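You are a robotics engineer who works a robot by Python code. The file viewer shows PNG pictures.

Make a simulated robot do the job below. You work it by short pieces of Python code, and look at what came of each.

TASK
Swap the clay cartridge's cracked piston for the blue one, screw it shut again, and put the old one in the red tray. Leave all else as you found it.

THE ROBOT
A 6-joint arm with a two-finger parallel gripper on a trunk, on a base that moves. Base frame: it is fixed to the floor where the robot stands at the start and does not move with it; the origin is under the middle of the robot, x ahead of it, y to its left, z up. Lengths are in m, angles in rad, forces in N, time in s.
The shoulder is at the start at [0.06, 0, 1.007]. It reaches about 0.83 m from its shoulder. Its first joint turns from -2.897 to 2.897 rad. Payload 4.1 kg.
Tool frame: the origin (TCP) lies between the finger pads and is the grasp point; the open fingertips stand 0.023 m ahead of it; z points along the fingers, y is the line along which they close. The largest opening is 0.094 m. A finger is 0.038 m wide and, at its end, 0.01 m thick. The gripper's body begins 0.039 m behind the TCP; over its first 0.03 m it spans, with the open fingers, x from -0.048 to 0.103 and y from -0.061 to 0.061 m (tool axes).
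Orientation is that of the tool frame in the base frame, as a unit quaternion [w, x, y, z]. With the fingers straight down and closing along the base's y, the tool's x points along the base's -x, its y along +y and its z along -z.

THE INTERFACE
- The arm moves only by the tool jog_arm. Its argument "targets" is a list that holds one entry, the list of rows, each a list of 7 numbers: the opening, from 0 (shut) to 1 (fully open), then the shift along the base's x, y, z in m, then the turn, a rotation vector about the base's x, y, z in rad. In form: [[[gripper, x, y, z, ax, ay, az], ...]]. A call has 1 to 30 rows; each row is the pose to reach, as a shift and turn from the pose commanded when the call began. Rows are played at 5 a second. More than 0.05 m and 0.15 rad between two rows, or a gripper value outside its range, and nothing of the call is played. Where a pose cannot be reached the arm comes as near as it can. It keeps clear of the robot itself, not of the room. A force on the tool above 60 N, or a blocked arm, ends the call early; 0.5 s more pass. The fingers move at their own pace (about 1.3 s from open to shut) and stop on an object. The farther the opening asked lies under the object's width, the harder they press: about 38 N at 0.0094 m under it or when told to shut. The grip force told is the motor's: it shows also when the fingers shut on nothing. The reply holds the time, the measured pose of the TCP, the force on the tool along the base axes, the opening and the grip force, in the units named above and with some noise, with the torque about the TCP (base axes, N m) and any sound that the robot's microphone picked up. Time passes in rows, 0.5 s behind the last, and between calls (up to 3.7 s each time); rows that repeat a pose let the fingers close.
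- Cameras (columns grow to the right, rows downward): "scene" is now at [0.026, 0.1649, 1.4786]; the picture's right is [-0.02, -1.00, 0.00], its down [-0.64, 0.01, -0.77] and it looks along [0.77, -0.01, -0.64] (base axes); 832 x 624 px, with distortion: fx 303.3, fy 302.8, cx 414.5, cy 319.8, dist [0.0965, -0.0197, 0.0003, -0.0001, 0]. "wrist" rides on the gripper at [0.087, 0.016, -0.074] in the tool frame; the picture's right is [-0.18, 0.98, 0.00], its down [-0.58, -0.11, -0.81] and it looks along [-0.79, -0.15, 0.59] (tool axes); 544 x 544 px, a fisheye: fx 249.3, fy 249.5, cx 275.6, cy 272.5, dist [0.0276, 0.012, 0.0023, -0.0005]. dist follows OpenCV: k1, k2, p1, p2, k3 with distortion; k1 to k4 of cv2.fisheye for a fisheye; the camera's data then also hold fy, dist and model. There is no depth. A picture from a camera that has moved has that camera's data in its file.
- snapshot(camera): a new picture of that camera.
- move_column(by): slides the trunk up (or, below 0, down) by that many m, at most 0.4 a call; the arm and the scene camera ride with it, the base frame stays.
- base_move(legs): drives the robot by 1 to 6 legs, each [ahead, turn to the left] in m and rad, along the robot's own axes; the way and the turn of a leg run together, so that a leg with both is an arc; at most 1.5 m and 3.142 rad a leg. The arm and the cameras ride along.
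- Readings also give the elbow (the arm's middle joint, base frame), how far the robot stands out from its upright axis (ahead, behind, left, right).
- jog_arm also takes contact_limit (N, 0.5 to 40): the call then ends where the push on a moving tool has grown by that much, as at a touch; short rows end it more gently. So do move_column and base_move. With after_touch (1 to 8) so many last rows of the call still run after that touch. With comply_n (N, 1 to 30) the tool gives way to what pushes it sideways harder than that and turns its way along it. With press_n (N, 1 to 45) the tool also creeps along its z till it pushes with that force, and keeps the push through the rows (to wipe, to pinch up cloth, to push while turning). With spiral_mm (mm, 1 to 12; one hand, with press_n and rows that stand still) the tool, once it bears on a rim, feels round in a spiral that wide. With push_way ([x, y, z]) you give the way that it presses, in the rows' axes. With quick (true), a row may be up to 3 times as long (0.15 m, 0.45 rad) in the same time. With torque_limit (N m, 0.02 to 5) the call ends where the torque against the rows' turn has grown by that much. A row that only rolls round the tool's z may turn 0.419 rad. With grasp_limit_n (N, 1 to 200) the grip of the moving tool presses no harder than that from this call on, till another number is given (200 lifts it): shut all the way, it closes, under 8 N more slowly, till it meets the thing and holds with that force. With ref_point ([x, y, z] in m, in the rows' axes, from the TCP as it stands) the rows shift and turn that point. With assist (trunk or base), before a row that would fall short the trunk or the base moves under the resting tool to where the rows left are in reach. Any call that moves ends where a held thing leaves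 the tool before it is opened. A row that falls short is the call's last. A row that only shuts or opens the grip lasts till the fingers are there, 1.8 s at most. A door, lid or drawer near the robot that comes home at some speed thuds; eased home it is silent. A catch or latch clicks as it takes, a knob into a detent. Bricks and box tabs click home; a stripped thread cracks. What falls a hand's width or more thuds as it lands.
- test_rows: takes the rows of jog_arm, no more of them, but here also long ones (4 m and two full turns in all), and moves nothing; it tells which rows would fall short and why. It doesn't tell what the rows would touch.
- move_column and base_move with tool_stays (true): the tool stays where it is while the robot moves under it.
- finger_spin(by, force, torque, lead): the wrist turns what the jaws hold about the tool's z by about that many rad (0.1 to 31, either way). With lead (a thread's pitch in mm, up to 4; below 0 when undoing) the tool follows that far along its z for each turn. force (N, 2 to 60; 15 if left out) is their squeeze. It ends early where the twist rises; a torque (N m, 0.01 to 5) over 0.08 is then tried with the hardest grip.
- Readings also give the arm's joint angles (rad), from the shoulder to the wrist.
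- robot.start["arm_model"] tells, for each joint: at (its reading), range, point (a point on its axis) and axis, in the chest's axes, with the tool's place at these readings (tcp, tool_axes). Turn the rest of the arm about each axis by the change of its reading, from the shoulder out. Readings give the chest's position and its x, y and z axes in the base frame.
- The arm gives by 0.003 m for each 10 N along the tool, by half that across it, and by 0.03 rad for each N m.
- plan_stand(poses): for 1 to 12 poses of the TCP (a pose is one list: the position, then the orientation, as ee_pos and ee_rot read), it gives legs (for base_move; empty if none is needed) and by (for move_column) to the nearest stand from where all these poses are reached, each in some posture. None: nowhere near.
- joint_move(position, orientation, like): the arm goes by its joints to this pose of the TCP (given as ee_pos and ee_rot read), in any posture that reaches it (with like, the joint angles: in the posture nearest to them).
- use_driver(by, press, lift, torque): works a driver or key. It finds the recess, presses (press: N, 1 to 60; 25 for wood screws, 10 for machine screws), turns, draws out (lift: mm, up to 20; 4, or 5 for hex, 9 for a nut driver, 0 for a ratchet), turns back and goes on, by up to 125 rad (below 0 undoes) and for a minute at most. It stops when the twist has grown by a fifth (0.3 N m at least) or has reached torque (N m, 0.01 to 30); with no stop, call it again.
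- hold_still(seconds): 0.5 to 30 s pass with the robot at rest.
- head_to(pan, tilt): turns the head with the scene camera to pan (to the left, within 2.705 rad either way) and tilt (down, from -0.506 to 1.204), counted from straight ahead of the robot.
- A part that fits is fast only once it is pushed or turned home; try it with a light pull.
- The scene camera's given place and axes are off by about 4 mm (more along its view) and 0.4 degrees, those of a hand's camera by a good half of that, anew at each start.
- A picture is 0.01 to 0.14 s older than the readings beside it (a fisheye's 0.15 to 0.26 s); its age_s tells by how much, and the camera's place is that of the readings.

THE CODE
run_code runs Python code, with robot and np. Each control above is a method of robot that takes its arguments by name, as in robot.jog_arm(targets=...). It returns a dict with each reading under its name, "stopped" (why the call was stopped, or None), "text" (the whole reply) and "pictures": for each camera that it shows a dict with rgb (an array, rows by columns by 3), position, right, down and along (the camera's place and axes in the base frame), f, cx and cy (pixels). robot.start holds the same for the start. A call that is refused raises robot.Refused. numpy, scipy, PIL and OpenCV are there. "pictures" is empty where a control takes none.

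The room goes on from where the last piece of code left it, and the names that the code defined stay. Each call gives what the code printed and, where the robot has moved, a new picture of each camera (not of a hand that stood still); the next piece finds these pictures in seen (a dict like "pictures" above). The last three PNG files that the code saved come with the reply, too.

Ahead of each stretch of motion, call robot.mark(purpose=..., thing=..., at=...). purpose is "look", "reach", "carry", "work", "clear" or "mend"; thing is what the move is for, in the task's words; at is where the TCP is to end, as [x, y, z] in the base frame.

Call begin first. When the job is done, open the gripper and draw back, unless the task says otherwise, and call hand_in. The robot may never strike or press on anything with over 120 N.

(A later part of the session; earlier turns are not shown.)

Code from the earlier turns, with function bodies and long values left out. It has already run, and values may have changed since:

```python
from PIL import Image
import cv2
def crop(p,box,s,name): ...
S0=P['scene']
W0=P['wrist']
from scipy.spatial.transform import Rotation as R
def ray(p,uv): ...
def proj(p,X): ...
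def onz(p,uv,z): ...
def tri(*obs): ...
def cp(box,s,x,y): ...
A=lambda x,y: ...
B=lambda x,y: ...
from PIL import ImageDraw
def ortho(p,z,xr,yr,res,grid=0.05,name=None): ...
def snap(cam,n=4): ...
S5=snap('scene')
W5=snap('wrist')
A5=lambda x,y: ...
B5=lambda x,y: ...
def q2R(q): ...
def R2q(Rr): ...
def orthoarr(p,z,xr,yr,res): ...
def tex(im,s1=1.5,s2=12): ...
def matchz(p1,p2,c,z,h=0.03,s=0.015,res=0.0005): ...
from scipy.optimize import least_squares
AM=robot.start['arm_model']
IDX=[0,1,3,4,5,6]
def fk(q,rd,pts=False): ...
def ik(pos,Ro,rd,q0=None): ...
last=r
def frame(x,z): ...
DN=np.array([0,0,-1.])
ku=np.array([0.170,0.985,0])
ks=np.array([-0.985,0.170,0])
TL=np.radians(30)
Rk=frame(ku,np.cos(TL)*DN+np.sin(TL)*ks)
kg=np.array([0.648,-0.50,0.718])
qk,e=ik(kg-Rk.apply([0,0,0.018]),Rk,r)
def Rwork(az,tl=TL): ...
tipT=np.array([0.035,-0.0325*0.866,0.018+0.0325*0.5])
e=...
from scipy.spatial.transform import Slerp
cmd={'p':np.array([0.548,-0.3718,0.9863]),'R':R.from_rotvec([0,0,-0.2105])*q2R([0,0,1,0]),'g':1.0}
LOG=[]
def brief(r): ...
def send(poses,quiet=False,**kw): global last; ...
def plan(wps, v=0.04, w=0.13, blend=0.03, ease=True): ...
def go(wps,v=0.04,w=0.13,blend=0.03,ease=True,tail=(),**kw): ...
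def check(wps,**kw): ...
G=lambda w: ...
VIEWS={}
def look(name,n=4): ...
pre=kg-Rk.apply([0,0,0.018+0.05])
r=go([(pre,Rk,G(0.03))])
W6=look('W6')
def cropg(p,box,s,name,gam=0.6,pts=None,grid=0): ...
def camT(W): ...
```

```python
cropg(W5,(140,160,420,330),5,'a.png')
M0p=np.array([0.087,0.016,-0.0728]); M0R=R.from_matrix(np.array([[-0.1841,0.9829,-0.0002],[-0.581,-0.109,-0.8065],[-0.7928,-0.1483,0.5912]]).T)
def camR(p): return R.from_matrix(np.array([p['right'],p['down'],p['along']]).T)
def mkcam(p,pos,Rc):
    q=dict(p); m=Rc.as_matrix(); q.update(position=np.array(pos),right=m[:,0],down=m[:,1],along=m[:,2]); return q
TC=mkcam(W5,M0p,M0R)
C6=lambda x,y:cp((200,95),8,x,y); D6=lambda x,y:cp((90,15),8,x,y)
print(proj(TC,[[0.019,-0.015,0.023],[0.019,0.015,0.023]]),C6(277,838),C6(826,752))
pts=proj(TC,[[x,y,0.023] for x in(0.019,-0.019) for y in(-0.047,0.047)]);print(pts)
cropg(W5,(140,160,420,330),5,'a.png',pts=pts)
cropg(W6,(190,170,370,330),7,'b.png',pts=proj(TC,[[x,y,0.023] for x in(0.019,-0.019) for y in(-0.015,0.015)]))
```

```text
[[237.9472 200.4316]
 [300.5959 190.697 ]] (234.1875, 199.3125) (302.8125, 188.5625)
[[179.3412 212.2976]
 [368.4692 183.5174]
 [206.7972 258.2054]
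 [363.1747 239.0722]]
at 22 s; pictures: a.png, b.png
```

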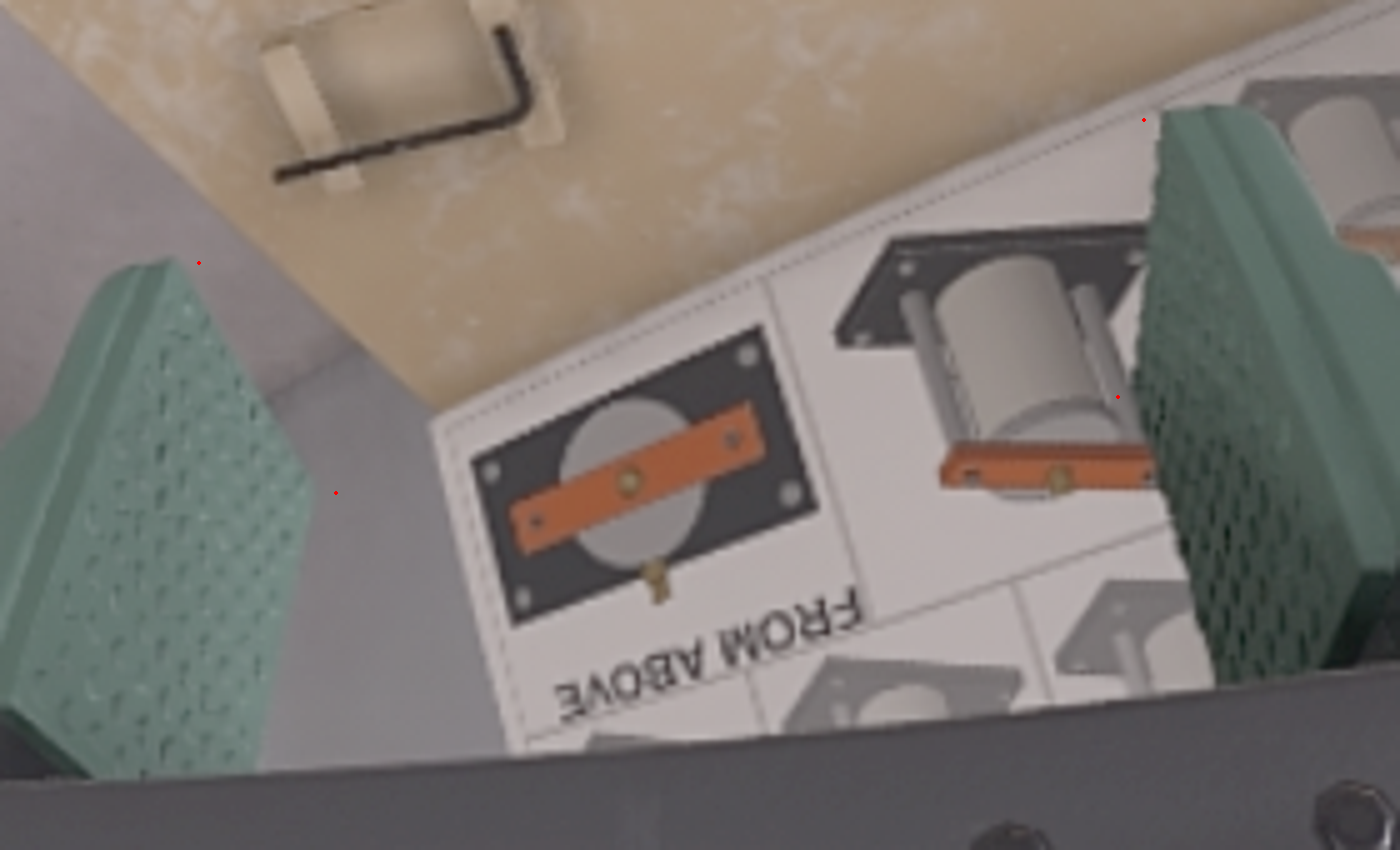

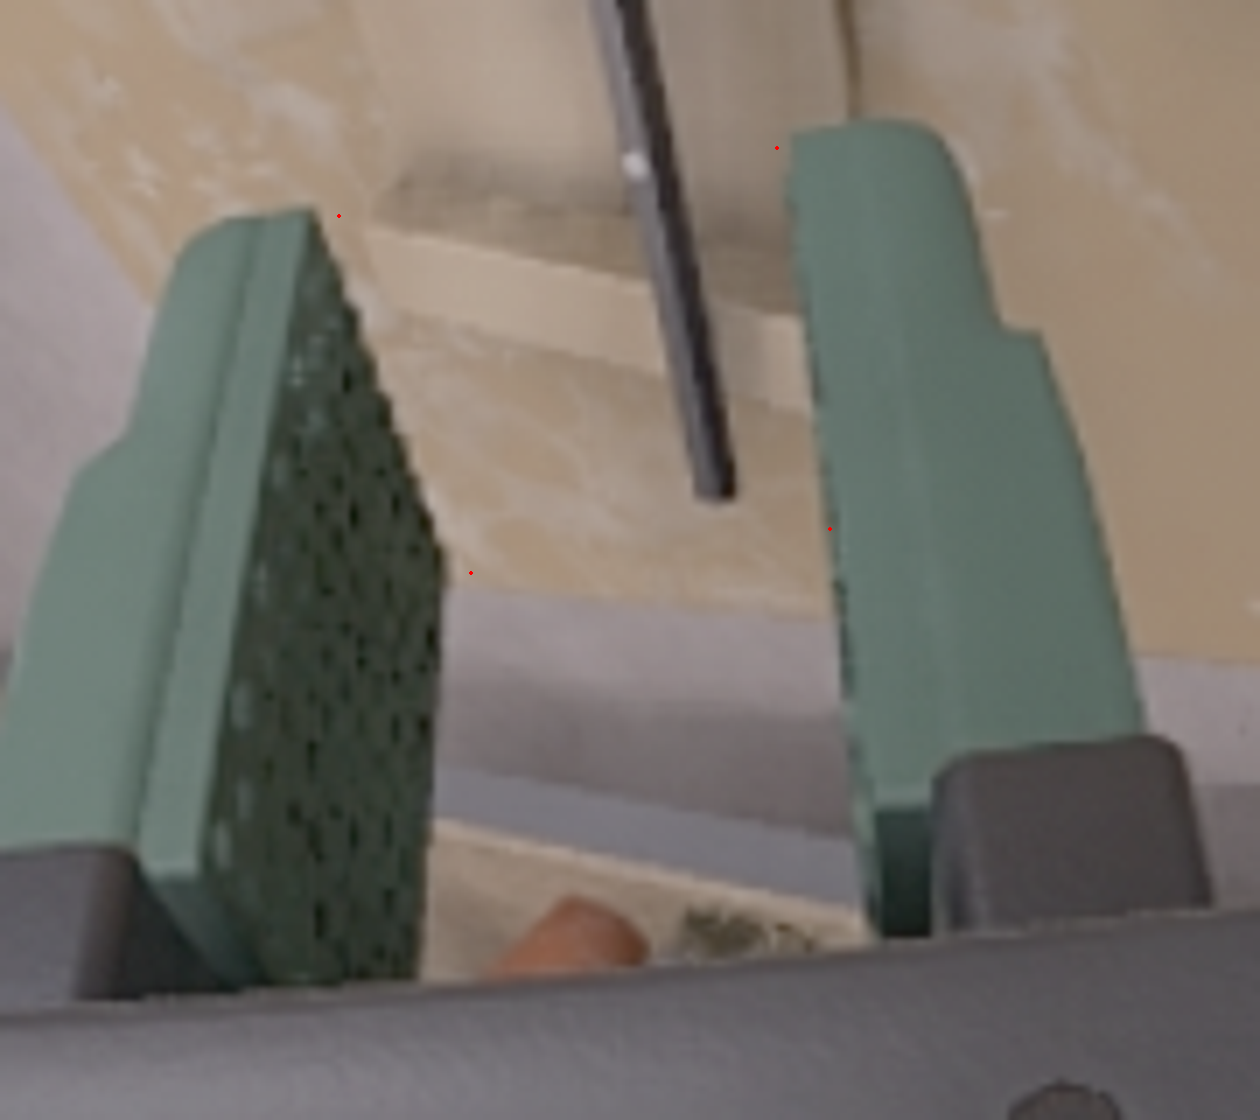

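```python
F5=lambda x,y:cp((140,160),5,x,y); F6=lambda x,y:cp((190,170),7,x,y)
FING=[(1,-1,0.094,F5(172,256)),(1,1,0.094,F5(1162,110)),(-1,-1,0.094,F5(313,483)),(1,-1,0.03,F6(314,207)),(1,1,0.03,F6(792,133)),(-1,-1,0.03,F6(448,560))]
VIEWS['W0']=W0
SV={'S0':S0,'S5':S5}
ALL=lambda:{**VIEWS,**SV}
CAM={k:v for k,v in ALL().items()}
ZT=0.702
PT={'hole1':{'S5':A5(748,1070),'W5':B5(913,249),'W6':D6(198,171)},
 'hole2':{'S5':A5(823,1032),'W5':B5(687,377),'W6':D6(440,528)},
 'bs2':{'W5':B5(551,447),'W0':B(269,281),'W6':D6(665,748)},
 'klong':{'W5':B5(200,1002),'W6':C6(738,1164),'W0':B(168,422)},
 'kshort':{'W5':B5(558,763),'W6':C6(184,262)}}
TAB={}
def addtab(ref,others,cs,h=0.012,s=0.008,thr=0.75):
    n=0
    for c in cs:
        key=(ref,round(c[0],3),round(c[1],3)); o={}
        for k in others:
            hh=h*(2 if k[0]=='S' else 1)
            uv=proj(CAM[k],[c[0],c[1],ZT])
            if k[0]=='W' and (np.hypot(uv[0]-275,uv[1]-272)>275 or uv.min()<15 or uv[1]>300): continue
            d,m=matchz(CAM[ref],CAM[k],c,ZT,h=hh,s=s+(0.004 if k[0]=='S' else 0))
            if m>thr: o[k]=proj(CAM[k],[c[0]+d[0],c[1]+d[1],ZT]); n+=1
        if o: o[ref]=proj(CAM[ref],[c[0],c[1],ZT]); TAB[key+(len(TAB),)]=o
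    return n
def BA(verbose=True,sp=0.0006,sr=0.002):
    global ZT,Mp,MR,TC,X3
    V=ALL(); names=list(V); pn=list(PT)
    X0=[tri(*[(CAM.get(k,V[k]),uv) for k,uv in PT[n].items()])[0] for n in pn]
    x0=np.r_[np.zeros(12),ZT,0.001,0,0,np.zeros(6*len(names)),np.ravel(X0)]
    base={}
    for k in names:
        Rc=camR(V[k])
        if k[0]=='W': Rt=Rc*M0R.inv(); base[k]=(V[k]['position']-Rt.apply(M0p),Rt)
        else: base[k]=(V[k]['position'],Rc)
    def cams(x):
        o={}
        for i,k in enumerate(names):
            n=x[16+6*i:22+6*i]; p,Rt=base[k]; Rt=R.from_rotvec(n[3:])*Rt; p=p+n[:3]
            if k[0]=='W': o[k]=mkcam(V[k],p+Rt.apply(M0p+x[:3]),Rt*R.from_rotvec(x[3:6])*M0R); o[k]['tool']=(p,Rt)
            else: o[k]=mkcam(V[k],p+Rt.apply(x[6:9]),Rt*R.from_rotvec(x[9:12]))
        return o
    tk=list(TAB); per={k:([i for i,t in enumerate(tk) if k in TAB[t]]) for k in names}
    loc={k:camR(V[k]).inv().apply(ray(mkcam(V[k],[0,0,0],camR(V[k])),[TAB[tk[i]][k] for i in per[k]])) for k in names if per[k]}
    def f(x,det=False):
        c=cams(x); res=[x[:3]/0.0015,x[3:6]/0.003,x[6:9]/0.004,x[9:12]/0.006,x[13:16]/[0.002,0.0005,0.0005]]
        res.append((x[16:16+6*len(names)].reshape(-1,6)/([sp]*3+[sr]*3)).ravel())
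        tc=mkcam(W5,M0p+x[:3],R.from_rotvec(x[3:6])*M0R)
        fr=proj(tc,[[sx*(0.019+x[14]),sy*(g/2+x[13]),0.023+x[15]] for sx,sy,g,_ in FING])-[u for *_,u in FING]
        res.append(fr.ravel()/0.5)
        Xs=x[16+6*len(names):].reshape(-1,3); pr={}
        for n,X in zip(pn,Xs):
            pr[n]={k:proj(c[k],X)-uv for k,uv in PT[n].items()}; res+= [e/0.4 for e in pr[n].values()]
        acc=np.zeros((len(tk),3)); ws=np.zeros(len(tk)); hit={}
        for k in loc:
            d=loc[k]@np.array([c[k]['right'],c[k]['down'],c[k]['along']]); t=(x[12]-c[k]['position'][2])/d[:,2]
            w=(c[k]['f']/t*np.sqrt(np.abs(d[:,2]))); hit[k]=(c[k]['position']+d*t[:,None],w)
            acc[per[k]]+=hit[k][0]*w[:,None]**2; ws[per[k]]+=w**2
        acc/=ws[:,None]; tr={}
        for k in loc:
            tr[k]=((hit[k][0]-acc[per[k]])[:,:2]*hit[k][1][:,None]); res.append(tr[k].ravel()/0.25)
        if det: return fr,pr,tr
        return np.concatenate(res)
    s=least_squares(f,x0,loss='soft_l1',f_scale=2,x_scale=0.001); x=s.x
    CAM.update(cams(x)); ZT=x[12]; Mp=M0p+x[:3]; MR=R.from_rotvec(x[3:6])*M0R; TC=mkcam(W5,Mp,MR)
    X3=dict(zip(pn,x[16+6*len(names):].reshape(-1,3)))
    global SM; SM=x[6:12]
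    if verbose:
        sd=np.sqrt(np.diag(np.linalg.inv(s.jac.T@s.jac)))
        fr,pr,tr=f(x,True); print('mount',x[:6],'sd',sd[:6],'\nscene',x[6:12],'ZT',round(ZT,4),round(sd[12],4),'fing',x[13:16],np.abs(fr).max().round(2))
        for i,k in enumerate(names): print(k,x[16+6*i:22+6*i],(len(tr[k]),np.sqrt((tr[k]**2).mean()).round(2)) if k in tr else '', ('tool-cmd',CAM[k]['tool'][0]-V[k]['cmd']['p'],(CAM[k]['tool'][1]*V[k]['cmd']['R'].inv()).as_rotvec()) if 'cmd' in V[k] else '')
        for n in pn: print(n,X3[n],{k:round(float(np.linalg.norm(e)),2) for k,e in pr[n].items()})
cs=[(x,y) for x in(0.53,0.56,0.59,0.62,0.65,0.68) for y in(-0.21,-0.25,-0.29)]+[(0.55,-0.5),(0.56,-0.53),(0.56,-0.57),(0.52,-0.12),(0.56,-0.12)]
print(addtab('W5',['W0','S5','S0'],cs,h=0.018))
cs=[(x,y) for x in(0.61,0.64,0.67,0.70) for y in(-0.34,-0.37,-0.40,-0.42)]+[(0.70,-0.46),(0.70,-0.5),(0.72,-0.54),(0.73,-0.48),(0.55,-0.5),(0.56,-0.53),(0.56,-0.57),(0.56,-0.47)]
print(addtab('W5',['W6'],cs,h=0.016))
BA()
```

```text
42
8
mount [-0.0027 -0.0002  0.0015  0.0016 -0.0016 -0.0043] sd [0.0005 0.0003 0.0006 0.0016 0.0018 0.0021] 
scene [ 0.0017  0.0012  0.001  -0.0008  0.0022 -0.0011] ZT 0.7009 0.0008 fing [ 0.0011 -0.0006 -0.0002] 0.77
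W5 [-0.0002 -0.0001  0.0003 -0.0003 -0.0004 -0.0003] (30, np.float64(0.05)) ('tool-cmd', array([ 0.0001,  0.0008, -0.0002]), array([-0.0004, -0.0004, -0.0003]))
W6 [-0.0001  0.     -0.0002 -0.0001 -0.0003 -0.0006] (8, np.float64(0.04)) ('tool-cmd', array([-0.0008,  0.001 , -0.0014]), array([-0.0017,  0.0022, -0.0003]))
W0 [ 0.0003  0.0001  0.     -0.0006 -0.0001  0.0021] (19, np.float64(0.05)) 
S0 [ 0.     -0.      0.      0.0001 -0.0006 -0.0004] (3, np.float64(0.12)) 
S5 [-0.     -0.     -0.     -0.      0.0007  0.0003] (20, np.float64(0.04)) 
hole1 [ 0.5581 -0.3638  0.7135] {'S5': 0.21, 'W5': 0.12, 'W6': 0.03}
hole2 [ 0.5646 -0.4071  0.7135] {'S5': 0.21, 'W5': 0.06, 'W6': 0.09}
bs2 [ 0.5685 -0.4367  0.7059] {'W5': 0.35, 'W0': 0.3, 'W6': 0.09}
klong [ 0.6405 -0.5579  0.7178] {'W5': 0.14, 'W6': 0.03, 'W0': 0.15}
kshort [ 0.6229 -0.4605  0.718 ] {'W5': 0.44, 'W6': 0.17}
at 22 s; pictures: none, as the robot has not moved
```

```python
def bright(p,g=0.6):
    q=dict(p); q['rgb']=(255*(p['rgb']/255.)**g).astype(np.uint8); return q
a=ortho(bright(CAM['W6']),0.718,(0.59,0.68),(-0.57,-0.44),0.0001,grid=0.01,name='a.png')
b=ortho(bright(CAM['W5']),0.718,(0.59,0.68),(-0.57,-0.44),0.0001,grid=0.01,name='b.png')
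print('rail corner',tri((CAM['W6'],C6(748,172)),(CAM['W5'],B5(664,942))))
print('rail corner',tri((CAM['W6'],C6(96,190)),(CAM['W5'],B5(573,699))))
print('rail2 corner',tri((CAM['W6'],C6(338,853)),(CAM['W5'],B5(232,790))))
Xb=onz(CAM['W6'],C6(830,98),ZT); print(Xb,[ (z,onz(CAM['W6'],C6(814,108),z)) for z in(0.703,0.704,0.705)])
```

```text
rail corner (array([ 0.6713, -0.4629,  0.7139]), [array([-0.05, -0.57]), array([-0.17,  0.08])])
rail corner (array([ 0.6133, -0.4534,  0.7145]), [array([0.01, 0.06]), array([ 0.02, -0.01])])
rail2 corner (array([ 0.6017, -0.5242,  0.7139]), [array([-0.05, -0.3 ]), array([-0.11,  0.11])])
[ 0.6714 -0.4623  0.7009] [(0.703, array([ 0.6712, -0.4624,  0.703 ])), (0.704, array([ 0.6717, -0.4621,  0.704 ])), (0.705, array([ 0.6723, -0.4619,  0.705 ]))]
at 22 s; pictures: a.png, b.png
```

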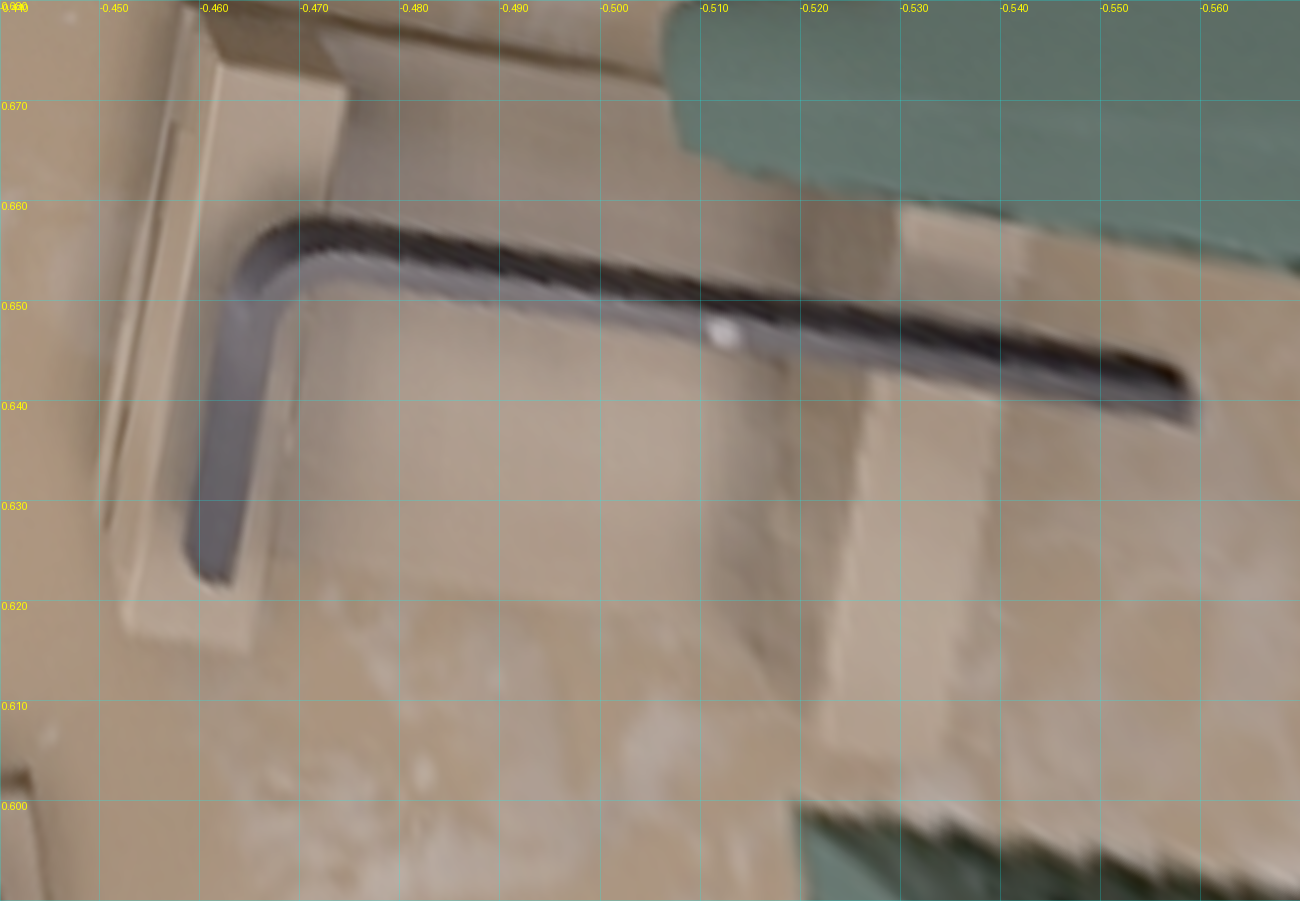

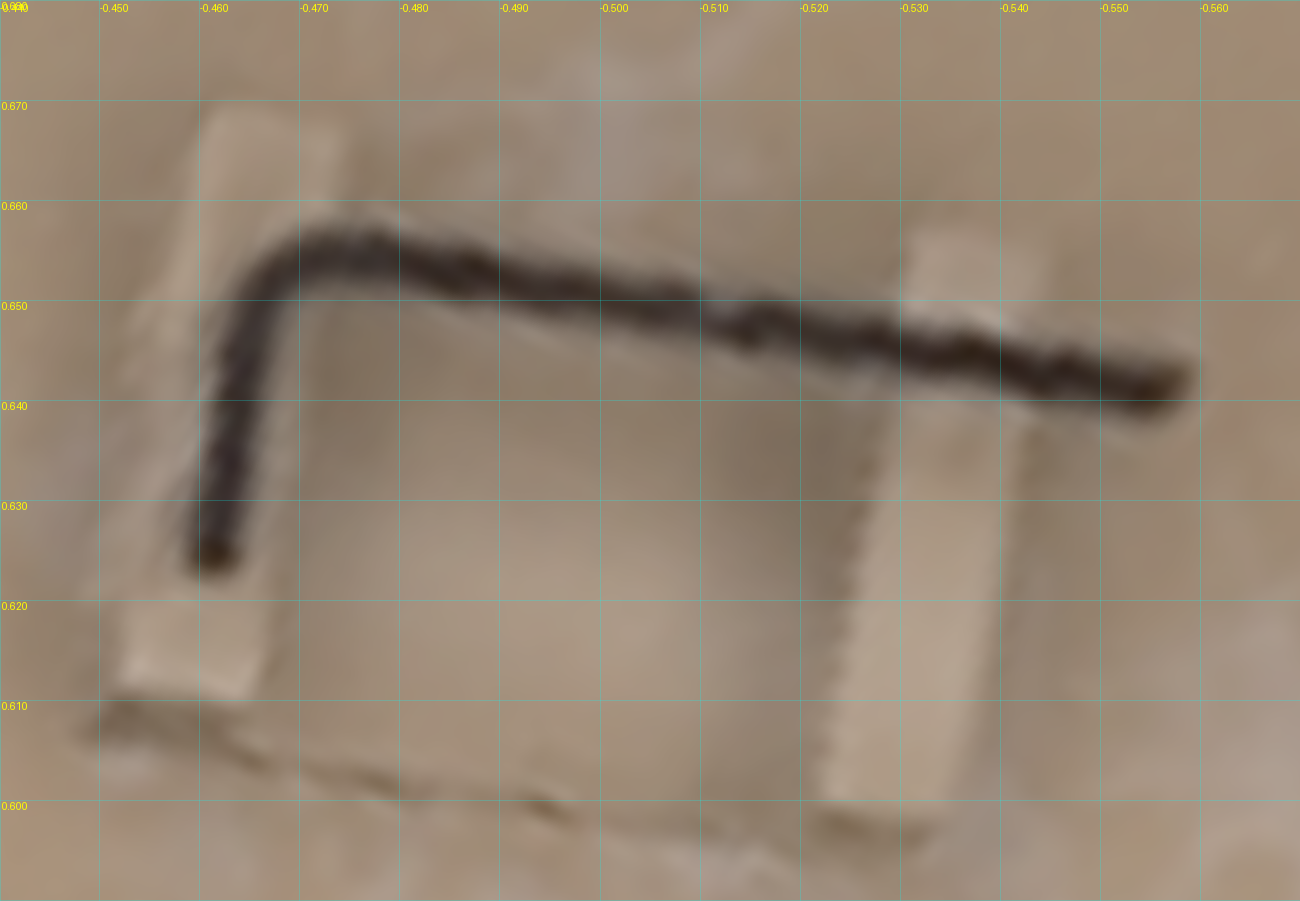

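```python
kg=np.array([0.6505,-0.498,0.7172]); offk=np.array([-0.0008,0.001,-0.0014])
pk=kg-Rk.apply([0,0,0.0182])-offk
robot.mark(purpose="reach",thing="hex key",at=list(map(float,pk)))
r=go([(pk-Rk.apply([0,0,0.012]),Rk,G(0.011))],v=0.02)
r=go([(pk,Rk,None)],v=0.004,ease=False,contact_limit=4)
W7=look('W7')
if not r['stopped']:
    r=send([(cmd['p'],cmd['R'],0.0)])
W8=look('W8')
cropg(W7,(170,110,370,330),5,'a.png');cropg(W8,(170,110,370,330),5,'b.png')
```

```text
time_s: 23.6 | ee_pos: [0.665, -0.5021, 0.7426] | ee_rot: [-0.199, 0.739, 0.621, -0.168] | ft_force: [0.3, 0.6, -0.7] | torque: [0.01, -0.04, 0.0] | finger_gap: 0.0106 | gripper_force: 0.1 | joint angles: [0.403, 1.363, 0.0, 0.74, -0.22, 1.524, 1.194] | joints allow a turn about the tool's z of: [1.745, -4.189] | chest position: [0.1867, -0.1469, 1.0073]
stopped: None  meas-cmd [-0.0012 -0.0005 -0.0022] [-0.0005  0.0038 -0.0019]
time_s: 24.7 | ee_pos: [0.6613, -0.5014, 0.7338] | ee_rot: [-0.199, 0.739, 0.621, -0.168] | ft_force: [-0.2, 0.2, 0.4] | torque: [-0.02, -0.02, 0.02] | finger_gap: 0.0106 | gripper_force: 0.0 | joint angles: [0.407, 1.358, 0.0, 0.782, -0.222, 1.489, 1.197] | joints allow a turn about the tool's z of: [1.745, -4.189] | chest position: [0.1867, -0.1469, 1.0073]
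stopped: None  meas-cmd [ 0.001  -0.0009 -0.0006] [-0.0005  0.0038 -0.0019]
time_s: 25.5 | ee_pos: [0.6614, -0.5014, 0.7338] | ee_rot: [-0.199, 0.739, 0.621, -0.168] | ft_force: [0.7, -0.2, 0.4] | mean force: [-0.16, 0.08, 0.32] | torque: [0.0, 0.0, 0.01] | finger_gap: 0.0043 | gripper_force: 38.3 | joint angles: [0.407, 1.358, 0.0, 0.78, -0.222, 1.489, 1.197] | joints allow a turn about the tool's z of: [1.745, -4.189] | chest position: [0.1867, -0.1469, 1.0073]
stopped: None  meas-cmd [ 0.0011 -0.0009 -0.0006] [-0.0005  0.0038 -0.0019]
at 26 s; pictures: scene, wrist, a.png, b.png
```

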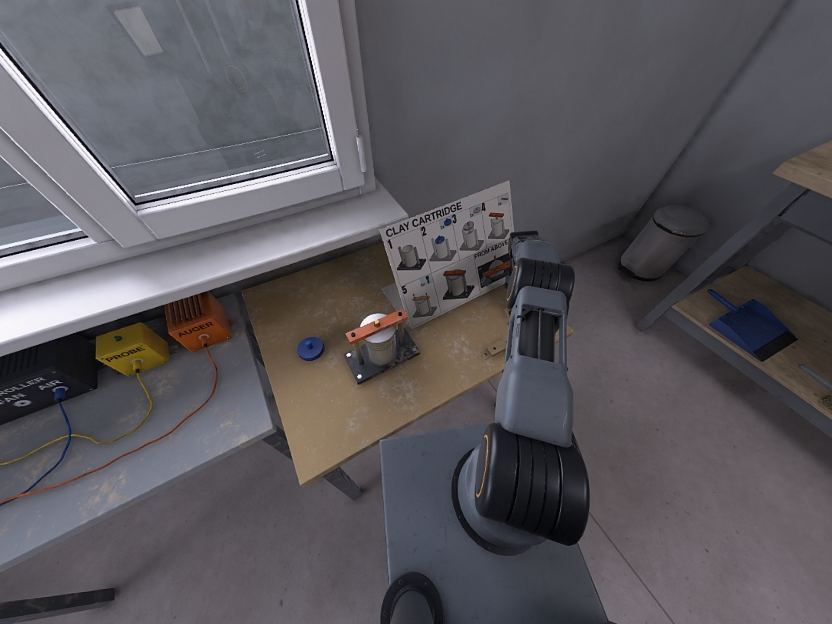

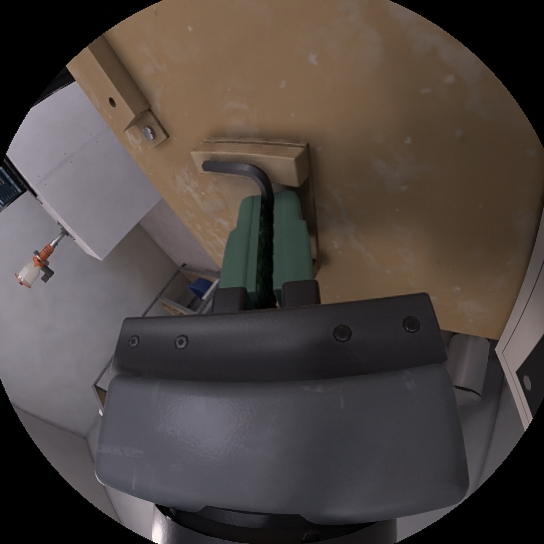

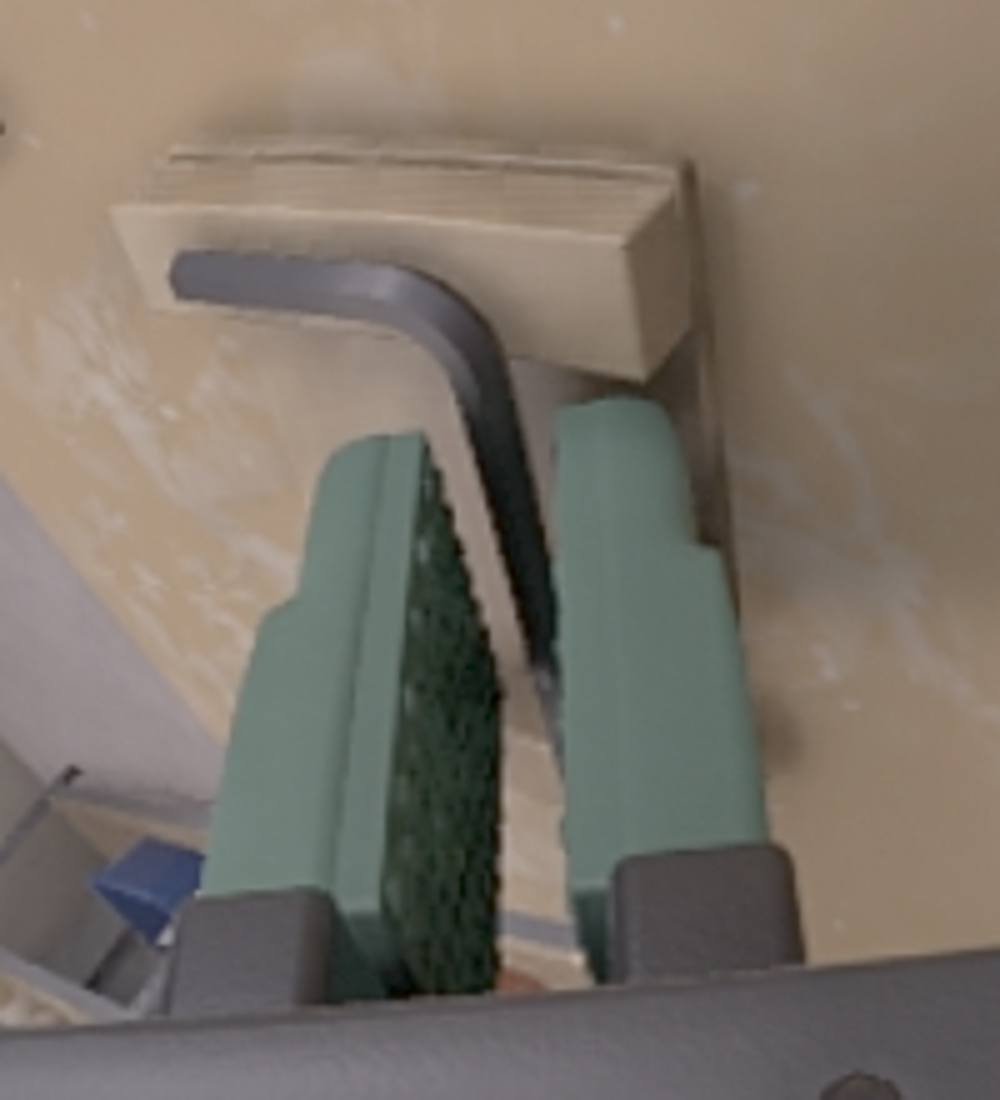

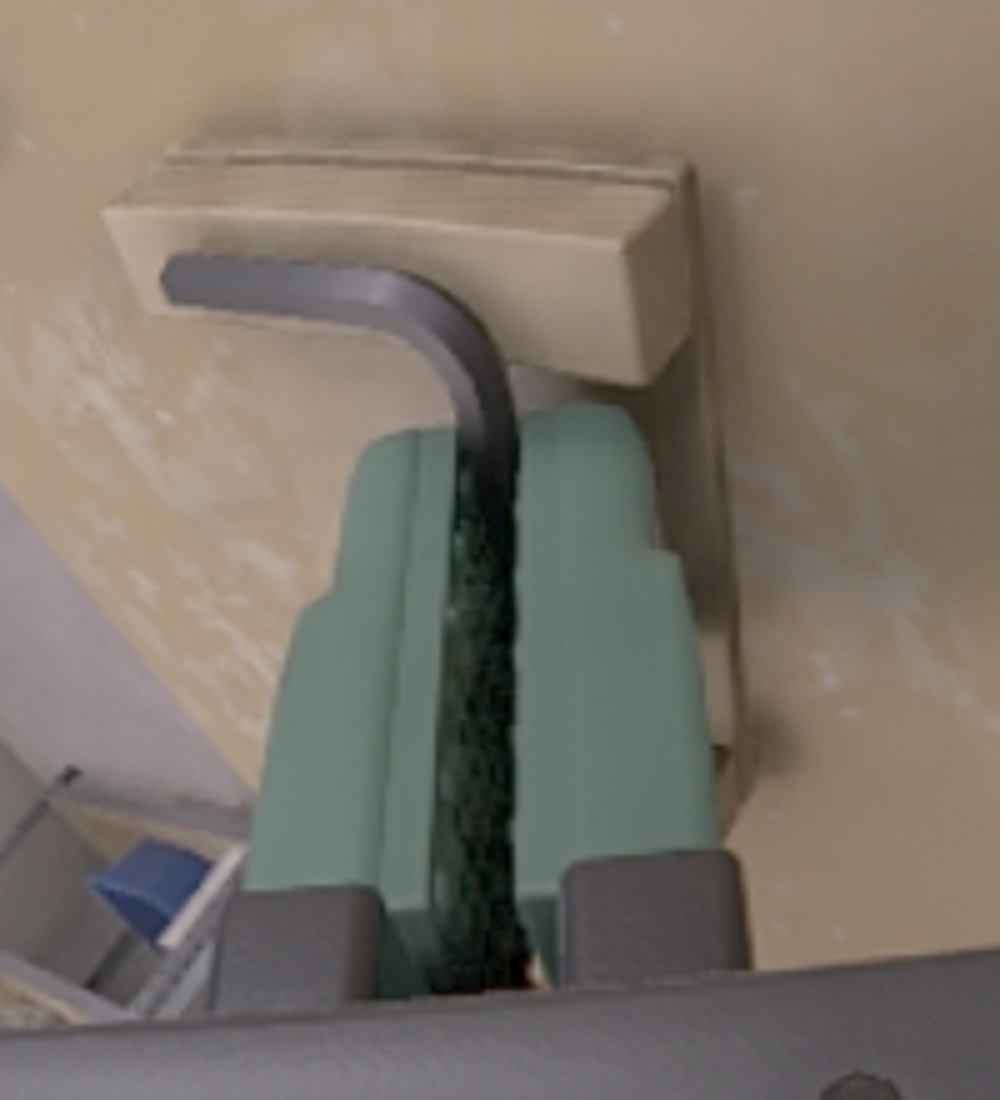

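```python
def reg(name):
    v=VIEWS[name]; Rt=camR(v)*M0R.inv(); p=v['position']-Rt.apply(M0p)
    CAM[name]=mkcam(v,p+Rt.apply(Mp),Rt*MR); CAM[name]['tool']=(p,Rt); return CAM[name]
EX={}
def look(name,n=4,ba=False):
    p=snap('wrist',n); p['cmd']=dict(cmd); p['rd']=last; VIEWS[name]=p; c=reg(name)
    if not ba: EX[name]=VIEWS.pop(name)
    return c
reg('W7');reg('W8'); EX['W8']=VIEWS.pop('W8')
C7=lambda x,y:cp((170,110),5,x,y)
FING+=[(1,-1,0.0106,C7(425,430)),(1,1,0.0106,C7(556,409))]
PT['kshort']['W7']=C7(173,276)
cs=[(x,y) for x in(0.62,0.65,0.68,0.71) for y in(-0.38,-0.40,-0.42)]+[(0.70,-0.46),(0.70,-0.5),(0.72,-0.54),(0.73,-0.48),(0.55,-0.5),(0.56,-0.53),(0.56,-0.47)]
print(addtab('W6',['W7'],cs,h=0.014))
E5=lambda x,y:cp((285,295),9,x,y); G5=lambda x,y:cp((420,70),8,x,y)
PT['scrR']={'W5':G5(740,906),'W0':B(951,590),'S5':E5(1037,168),'S0':A(648,508)}
PT['scrL']={'S5':E5(611,354),'S0':A(441,532)}
BA()
def inT(X,k): p,Rt=CAM[k]['tool']; return Rt.inv().apply(np.array(X)-p)
print('key axis',inT(kg,'W7'),'tip',inT(X3['kshort'],'W7'),'long',inT(X3['klong'],'W7'))
print(inT(onz(CAM['W7'],C7(163,279),X3['kshort'][2]),'W7'))
```

```text
8
mount [-0.0029 -0.0001  0.0016  0.002  -0.0005 -0.0037] sd [0.0005 0.0002 0.0006 0.0015 0.0017 0.002 ] 
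scene [ 0.0003  0.0015  0.0009 -0.0012  0.0034 -0.0015] ZT 0.6999 0.0008 fing [ 0.0009 -0.0006 -0.0002] 0.84
W5 [-0.0003 -0.0003  0.     -0.0006 -0.     -0.0004] (30, np.float64(0.06)) ('tool-cmd', array([-0.    ,  0.0007, -0.0005]), array([-0.0006, -0.    , -0.0004]))
W6 [-0.0001 -0.0004 -0.0011 -0.0003 -0.0005 -0.0002] (16, np.float64(0.54)) ('tool-cmd', array([-0.0008,  0.0005, -0.0022]), array([-0.002 ,  0.0021,  0.0001]))
W0 [ 0.0002  0.0002 -0.0001 -0.0001  0.0004  0.0019] (19, np.float64(0.05)) 
W7 [ 0.0002  0.0005  0.0013  0.0001  0.0006 -0.0004] (8, np.float64(0.53)) ('tool-cmd', array([0.0009, 0.0006, 0.0008]), array([-0.0006,  0.0059, -0.002 ]))
S0 [ 0.      0.     -0.      0.0002 -0.0004 -0.    ] (3, np.float64(0.13)) 
S5 [-0.0001 -0.     -0.     -0.0003  0.0007 -0.    ] (20, np.float64(0.04)) 
hole1 [ 0.5579 -0.3643  0.7125] {'S5': 0.2, 'W5': 0.16, 'W6': 0.06}
hole2 [ 0.5644 -0.4076  0.7125] {'S5': 0.2, 'W5': 0.03, 'W6': 0.07}
bs2 [ 0.5683 -0.4372  0.7049] {'W5': 0.36, 'W0': 0.31, 'W6': 0.09}
klong [ 0.6403 -0.5586  0.7168] {'W5': 0.11, 'W6': 0.01, 'W0': 0.16}
kshort [ 0.6227 -0.461   0.7172] {'W5': 0.47, 'W6': 0.29, 'W7': 0.22}
scrR [ 0.663  -0.1246  0.8575] {'W5': 0.07, 'W0': 0.33, 'S5': 0.19, 'S0': 0.25}
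scrL [ 0.643  -0.0018  0.8598] {'S5': 0.05, 'S0': 0.06}
key axis [ 0.0001 -0.0003  0.021 ] tip [ 0.0318 -0.0295  0.038 ] long [-0.0614  0.0002  0.0213]
[ 0.0313 -0.0311  0.0389]
at 26 s; pictures: none, as the robot has not moved
```

```python
for t,o in TAB.items():
    if 'W7' in o: print(t,onz(CAM['W7'],o['W7'],ZT)-onz(CAM['W6'],o['W6'],ZT),o['W7'])
ims=[ortho(bright(CAM[k],0.8),ZT,(0.52,0.78),(-0.62,-0.3),0.0005,grid=0.04) for k in('W6','W7')]
Image.fromarray(np.hstack([np.array(i) for i in ims])).save('a.png')
```

```text
('W6', 0.62, -0.4, 30) [-0.     -0.0004  0.    ] [170.4012  45.2312]
('W6', 0.62, -0.42, 31) [0.0003 0.0002 0.    ] [188.325   79.7029]
('W6', 0.68, -0.42, 32) [-0.0008 -0.0025  0.    ] [295.196   42.0465]
('W6', 0.7, -0.46, 33) [0.     0.0003 0.    ] [374.1649 133.3406]
('W6', 0.7, -0.5, 34) [0.0002 0.0002 0.    ] [382.4794 217.679 ]
('W6', 0.73, -0.48, 35) [ 0.0003 -0.0001  0.    ] [455.0956 189.4087]
('W6', 0.55, -0.5, 36) [-0.0001  0.0004  0.    ] [185.9057 201.9764]
('W6', 0.56, -0.47, 37) [-0.0002  0.0006  0.    ] [172.7854 170.3895]
at 26 s; pictures: a.png
```

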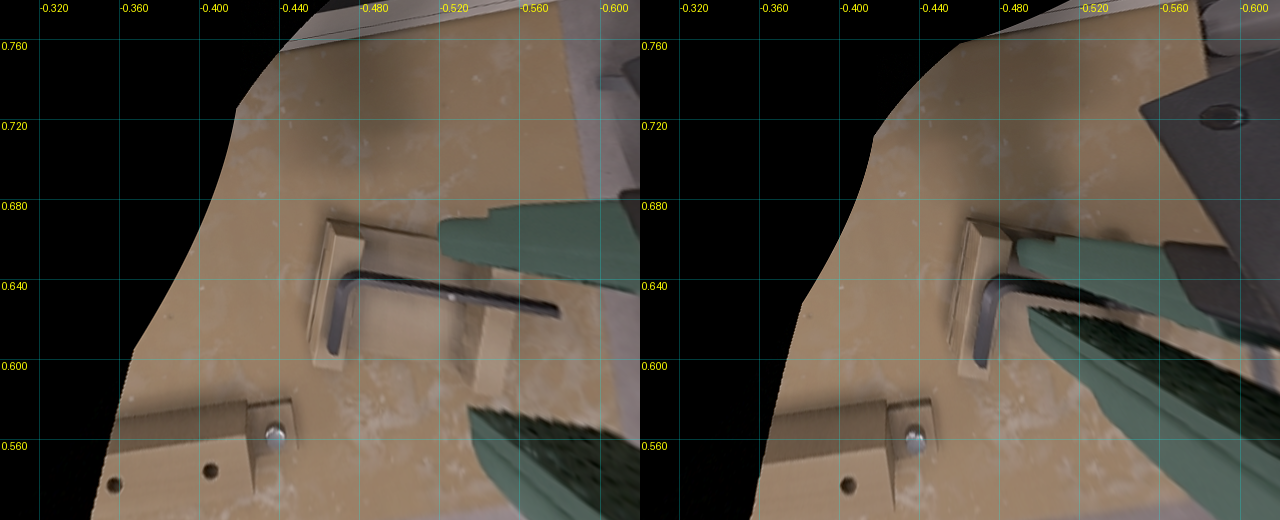

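```python
def tmask(im):
    f=im.astype(np.float32)+1; rg=f[...,0]/f[...,1]; gb=f[...,1]/f[...,2]
    m=(rg>1.08)&(rg<1.42)&(gb>1.08)&(gb<1.65)&(f[...,0]>45)
    return cv2.erode(m.astype(np.uint8),np.ones((5,5)))>0
def texm(im,s1=1.2,s2=8):
    m=tmask(im).astype(np.float32); g=np.log(im[...,2].astype(np.float32)+5)*m
    bl=lambda s:cv2.GaussianBlur(g,(0,0),s)/(cv2.GaussianBlur(m,(0,0),s)+1e-6)
    return (bl(s1)-bl(s2))*m,m
def matchz(p1,p2,c,z,h=0.03,s=0.015,res=0.0005):
    bx=((c[0]-h-s,c[0]+h+s+1e-9),(c[1]-h-s,c[1]+h+s+1e-9))
    a,ma=texm(orthoarr(p1,z,*bx,res)[0]); b,mb=texm(orthoarr(p2,z,*bx,res)[0])
    n=int(round(s/res))
    if ma[n:-n,n:-n].mean()<0.97 or mb[n:-n,n:-n].mean()<0.97 or a[n:-n,n:-n].std()<0.006: return None,0
    m=cv2.matchTemplate(b,a[n:-n,n:-n],cv2.TM_CCOEFF_NORMED)
    i,j=np.unravel_index(m.argmax(),m.shape)
    if min(i,j)==0 or i==m.shape[0]-1 or j==m.shape[1]-1: return None,0
    di=0.5*(m[i-1,j]-m[i+1,j])/(m[i-1,j]-2*m[i,j]+m[i+1,j]); dj=0.5*(m[i,j-1]-m[i,j+1])/(m[i,j-1]-2*m[i,j]+m[i,j+1])
    return -np.array([i+di-n,j+dj-n])*res,m[i,j]
for t in [t for t,o in TAB.items() if 'W7' in o or 'W6' in o]: del TAB[t]
cs=[(0.605,-0.41),(0.635,-0.41),(0.65,-0.43),(0.62,-0.425),(0.675,-0.435),(0.70,-0.45),(0.69,-0.48),(0.70,-0.5),(0.70,-0.52),(0.73,-0.52),(0.73,-0.48),(0.55,-0.5),(0.55,-0.48),(0.575,-0.48),(0.575,-0.49),(0.54,-0.515),(0.53,-0.47),(0.69,-0.54),(0.735,-0.55),(0.545,-0.54),(0.62,-0.39),(0.64,-0.395)]
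print(addtab('W6',['W7'],cs,h=0.009,s=0.004,thr=0.85),addtab('W6',['W5'],cs,h=0.012,s=0.004,thr=0.8))
BA()
print('key axis',inT(kg+[0,0,X3['klong'][2]-0.7178],'W7'),'tip',inT(X3['kshort'],'W7'),'long',inT(X3['klong'],'W7'))
print(inT(onz(CAM['W7'],C7(163,279),X3['kshort'][2]),'W7'))
```

```text
15 12
mount [-0.003  -0.0002  0.0016  0.0011 -0.0006 -0.0041] sd [0.0005 0.0002 0.0006 0.0014 0.0017 0.002 ] 
scene [ 0.0004  0.0013  0.0009 -0.0012  0.0031 -0.0012] ZT 0.6998 0.0008 fing [ 0.0009 -0.0007 -0.0002] 0.79
W5 [-0.0002 -0.0003  0.     -0.0006  0.0001 -0.0008] (34, np.float64(0.05)) ('tool-cmd', array([ 0.    ,  0.0007, -0.0005]), array([-0.0006,  0.0001, -0.0008]))
W6 [-0.     -0.0003 -0.0011  0.0002 -0.0005 -0.0011] (27, np.float64(0.05)) ('tool-cmd', array([-0.0007,  0.0006, -0.0023]), array([-0.0014,  0.0021, -0.0008]))
W0 [ 0.0002  0.0002 -0.     -0.0004  0.0002  0.0017] (19, np.float64(0.06)) 
W7 [ 0.0001  0.0004  0.0012 -0.0003 -0.0003  0.001 ] (15, np.float64(0.05)) ('tool-cmd', array([0.0008, 0.0005, 0.0007]), array([-0.001 ,  0.005 , -0.0006]))
S0 [ 0.      0.      0.      0.0001 -0.0004 -0.    ] (3, np.float64(0.13)) 
S5 [-0.0001 -0.     -0.     -0.0002  0.0007 -0.    ] (20, np.float64(0.05)) 
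hole1 [ 0.5581 -0.3641  0.7124] {'S5': 0.19, 'W5': 0.16, 'W6': 0.06}
hole2 [ 0.5646 -0.4075  0.7124] {'S5': 0.19, 'W5': 0.04, 'W6': 0.07}
bs2 [ 0.5684 -0.437   0.7048] {'W5': 0.36, 'W0': 0.3, 'W6': 0.09}
klong [ 0.6404 -0.5584  0.7167] {'W5': 0.11, 'W6': 0.02, 'W0': 0.13}
kshort [ 0.6229 -0.4609  0.7173] {'W5': 0.38, 'W6': 0.39, 'W7': 0.22}
scrR [ 0.6633 -0.1245  0.8575] {'W5': 0.07, 'W0': 0.32, 'S5': 0.19, 'S0': 0.24}
scrL [ 0.6433 -0.0016  0.8598] {'S5': 0.06, 'S0': 0.07}
key axis [0.0002 0.0003 0.0218] tip [ 0.032  -0.0293  0.0376] long [-0.061   0.0003  0.0212]
[ 0.0314 -0.0309  0.0385]
at 26 s; pictures: none, as the robot has not moved
```

```python
pk2=cmd['p']+Rk.apply([0,0,0.004])
robot.mark(purpose="reach",thing="hex key",at=list(map(float,pk2)))
r=send([(cmd['p'],Rk,G(0.008)),(pk2,Rk,G(0.008)),(pk2,Rk,G(0.008)),(pk2,Rk,0.0)])
W9=look('W9',ba=True)
print(addtab('W6',['W9'],cs,h=0.009,s=0.004,thr=0.85)); BA(False)
print(CAM['W9']['tool'][0]-cmd['p'],'key axis',inT(kg+[0,0,X3['klong'][2]-0.7178],'W9'),'tip',inT(X3['kshort'],'W9'),'long',inT(X3['klong'],'W9'))
cropg(W9,(170,110,370,330),5,'b.png',pts=proj(CAM['W9'],X3['kshort']))
```

```text
time_s: 26.8 | ee_pos: [0.6589, -0.5011, 0.7317] | ee_rot: [-0.198, 0.739, 0.622, -0.167] | ft_force: [0.6, -0.9, 4.2] | mean force: [0.83, -0.34, 4.2] | torque: [0.03, 0.0, -0.01] | finger_gap: 0.0043 | gripper_force: 38.1 | joint angles: [0.408, 1.356, 0.0, 0.792, -0.22, 1.475, 1.197] | joints allow a turn about the tool's z of: [1.745, -4.189] | chest position: [0.1865, -0.1467, 1.0074]
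stopped: None  meas-cmd [ 0.0006 -0.0009  0.0008] [-0.0004  0.0007 -0.0005]
13
[ 0.0009  0.0001 -0.0003] key axis [ 0.0006 -0.0004  0.0171] tip [ 0.0322 -0.0299  0.0328] long [-0.0609 -0.0004  0.0164]
at 27 s; pictures: scene, wrist, b.png
```

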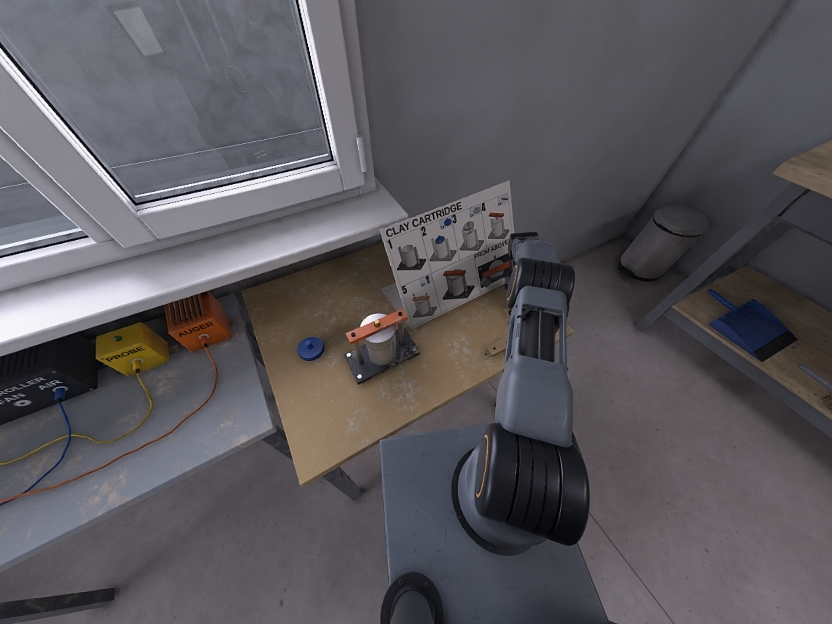

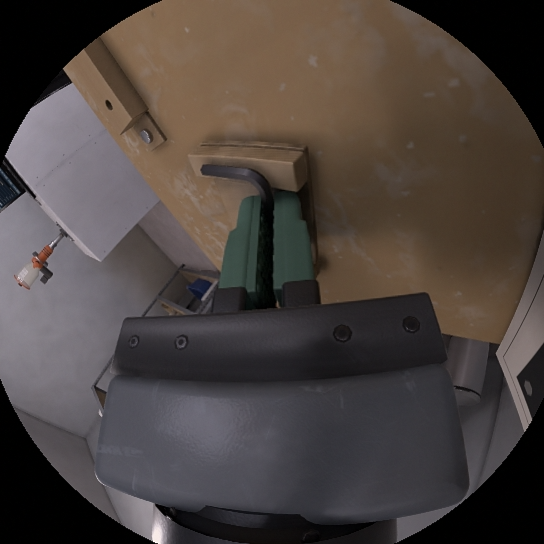

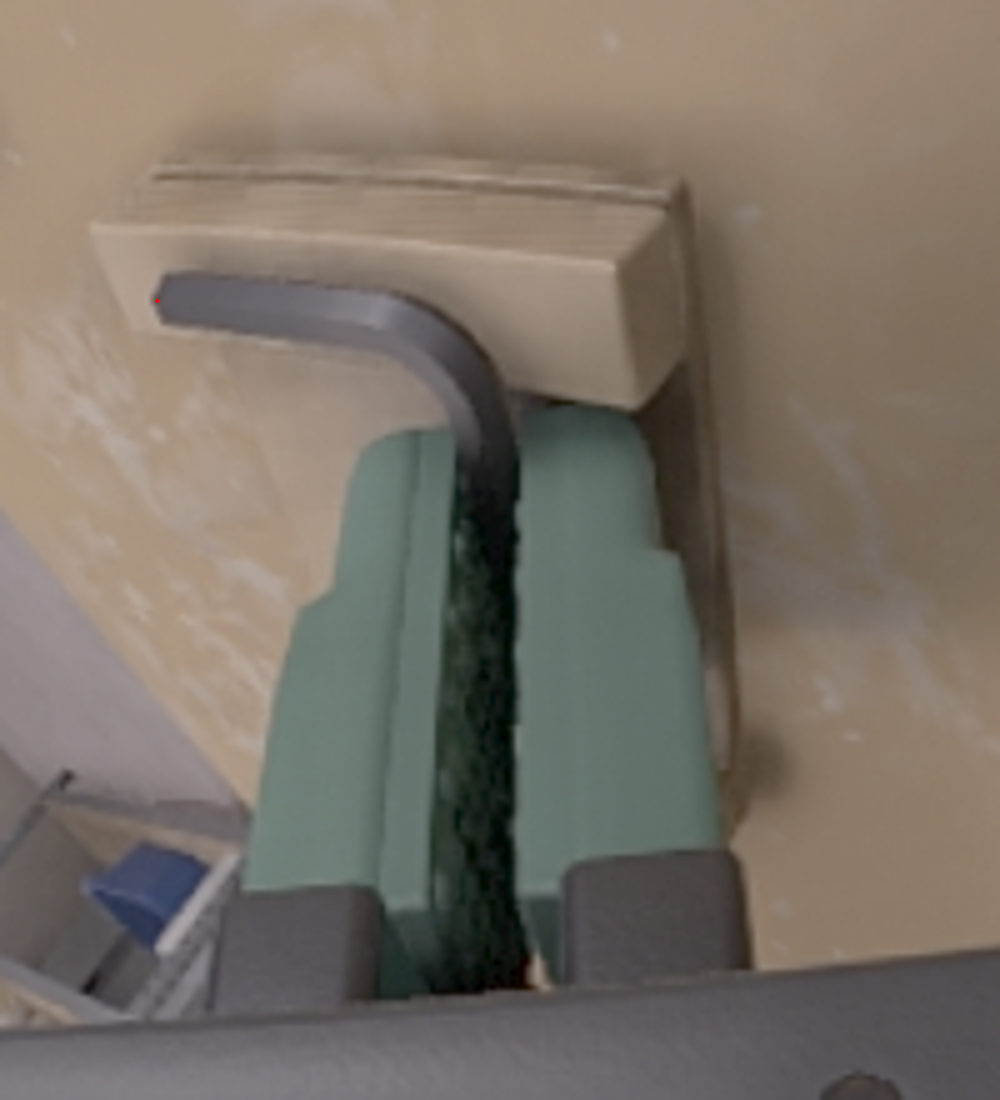

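```python
KEYPOSE=dict(cmd); KEYTOOL=CAM['W9']['tool']
tipT=np.array([0.032,-0.0292,0.0335])
scR=X3['scrR'].copy()
Rw=Rwork(np.radians(55)); pw=scR+[0,0,0.02]-Rw.apply(tipT)
Rm=Slerp([0,1],R.concatenate([Rk,Rw]))([0.65])[0]
wps=[(pk2+[0,0,0.045],Rk,0),([0.65,-0.30,0.925],Rm,0),(pw,Rw,0)]
check(wps)
robot.mark(purpose="carry",thing="hex key to the right screw",at=list(map(float,pw)))
r=go(wps,blend=0.06)
W10=look('W10',ba=True); S10=snap('scene')
cropg(W10,(130,110,290,230),8,'a.png',pts=proj(W10,scR))
```

```text
[ 0.658 -0.5    0.746] [ 0.41  1.31  0.83 -0.22  1.48  1.2 ] 0.0
[ 0.658 -0.495  0.775] [ 0.4   1.23  0.91 -0.21  1.48  1.19] 0.0
[ 0.657 -0.478  0.792] [ 0.4   1.09  1.1  -0.15  1.35  1.12] 0.0
[ 0.657 -0.457  0.808] [ 0.39  0.97  1.27 -0.09  1.24  1.03] 0.0
[ 0.656 -0.437  0.823] [ 0.38  0.86  1.41 -0.01  1.14  0.93] 0.0
[ 0.655 -0.416  0.839] [0.37 0.77 1.53 0.08 1.06 0.82] 0.0
[ 0.654 -0.395  0.854] [0.37 0.68 1.63 0.18 0.99 0.69] 0.0
[ 0.653 -0.374  0.87 ] [0.36 0.6  1.72 0.29 0.94 0.55] 0.0
[ 0.652 -0.354  0.885] [0.36 0.53 1.8  0.41 0.91 0.4 ] 0.0
[ 0.651 -0.333  0.9  ] [0.35 0.46 1.88 0.53 0.89 0.24] 0.0
[ 0.651 -0.312  0.915] [0.35 0.4  1.94 0.66 0.89 0.08] 0.0
[ 0.653 -0.288  0.923] [ 0.33  0.37  2.    0.8   0.89 -0.08] 0.0
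[ 0.658 -0.261  0.924] [ 0.29  0.36  2.06  0.95  0.88 -0.26] 0.0
[ 0.664 -0.233  0.922] [ 0.26  0.36  2.1   1.11  0.88 -0.44] 0.0
[ 0.671 -0.205  0.921] [ 0.21  0.38  2.13  1.26  0.91 -0.62] 0.0
[ 0.676 -0.18   0.92 ] [ 0.17  0.4   2.15  1.39  0.94 -0.78] 0.0
[ 0.68  -0.163  0.92 ] [ 0.14  0.42  2.16  1.46  0.97 -0.88] 0.0
[ 0.681 -0.155  0.919] [ 0.12  0.43  2.17  1.5   0.99 -0.93] 0.0
time_s: 30.9 | ee_pos: [0.6828, -0.1549, 0.9183] | ee_rot: [0.15, 0.261, 0.826, 0.477] | ft_force: [-0.1, 1.1, -0.5] | torque: [0.01, 0.02, 0.02] | finger_gap: 0.0043 | gripper_force: 38.0 | joint angles: [0.122, 0.428, 0.0, 2.168, 1.503, 0.988, -0.929] | joints allow a turn about the tool's z of: [3.84, -2.094] | chest position: [0.1866, -0.1468, 1.0073]
stopped: None  meas-cmd [ 0.0014 -0.0002 -0.0012] [ 0.0005  0.0011 -0.0006]
at 31 s; pictures: scene, wrist, a.png
```

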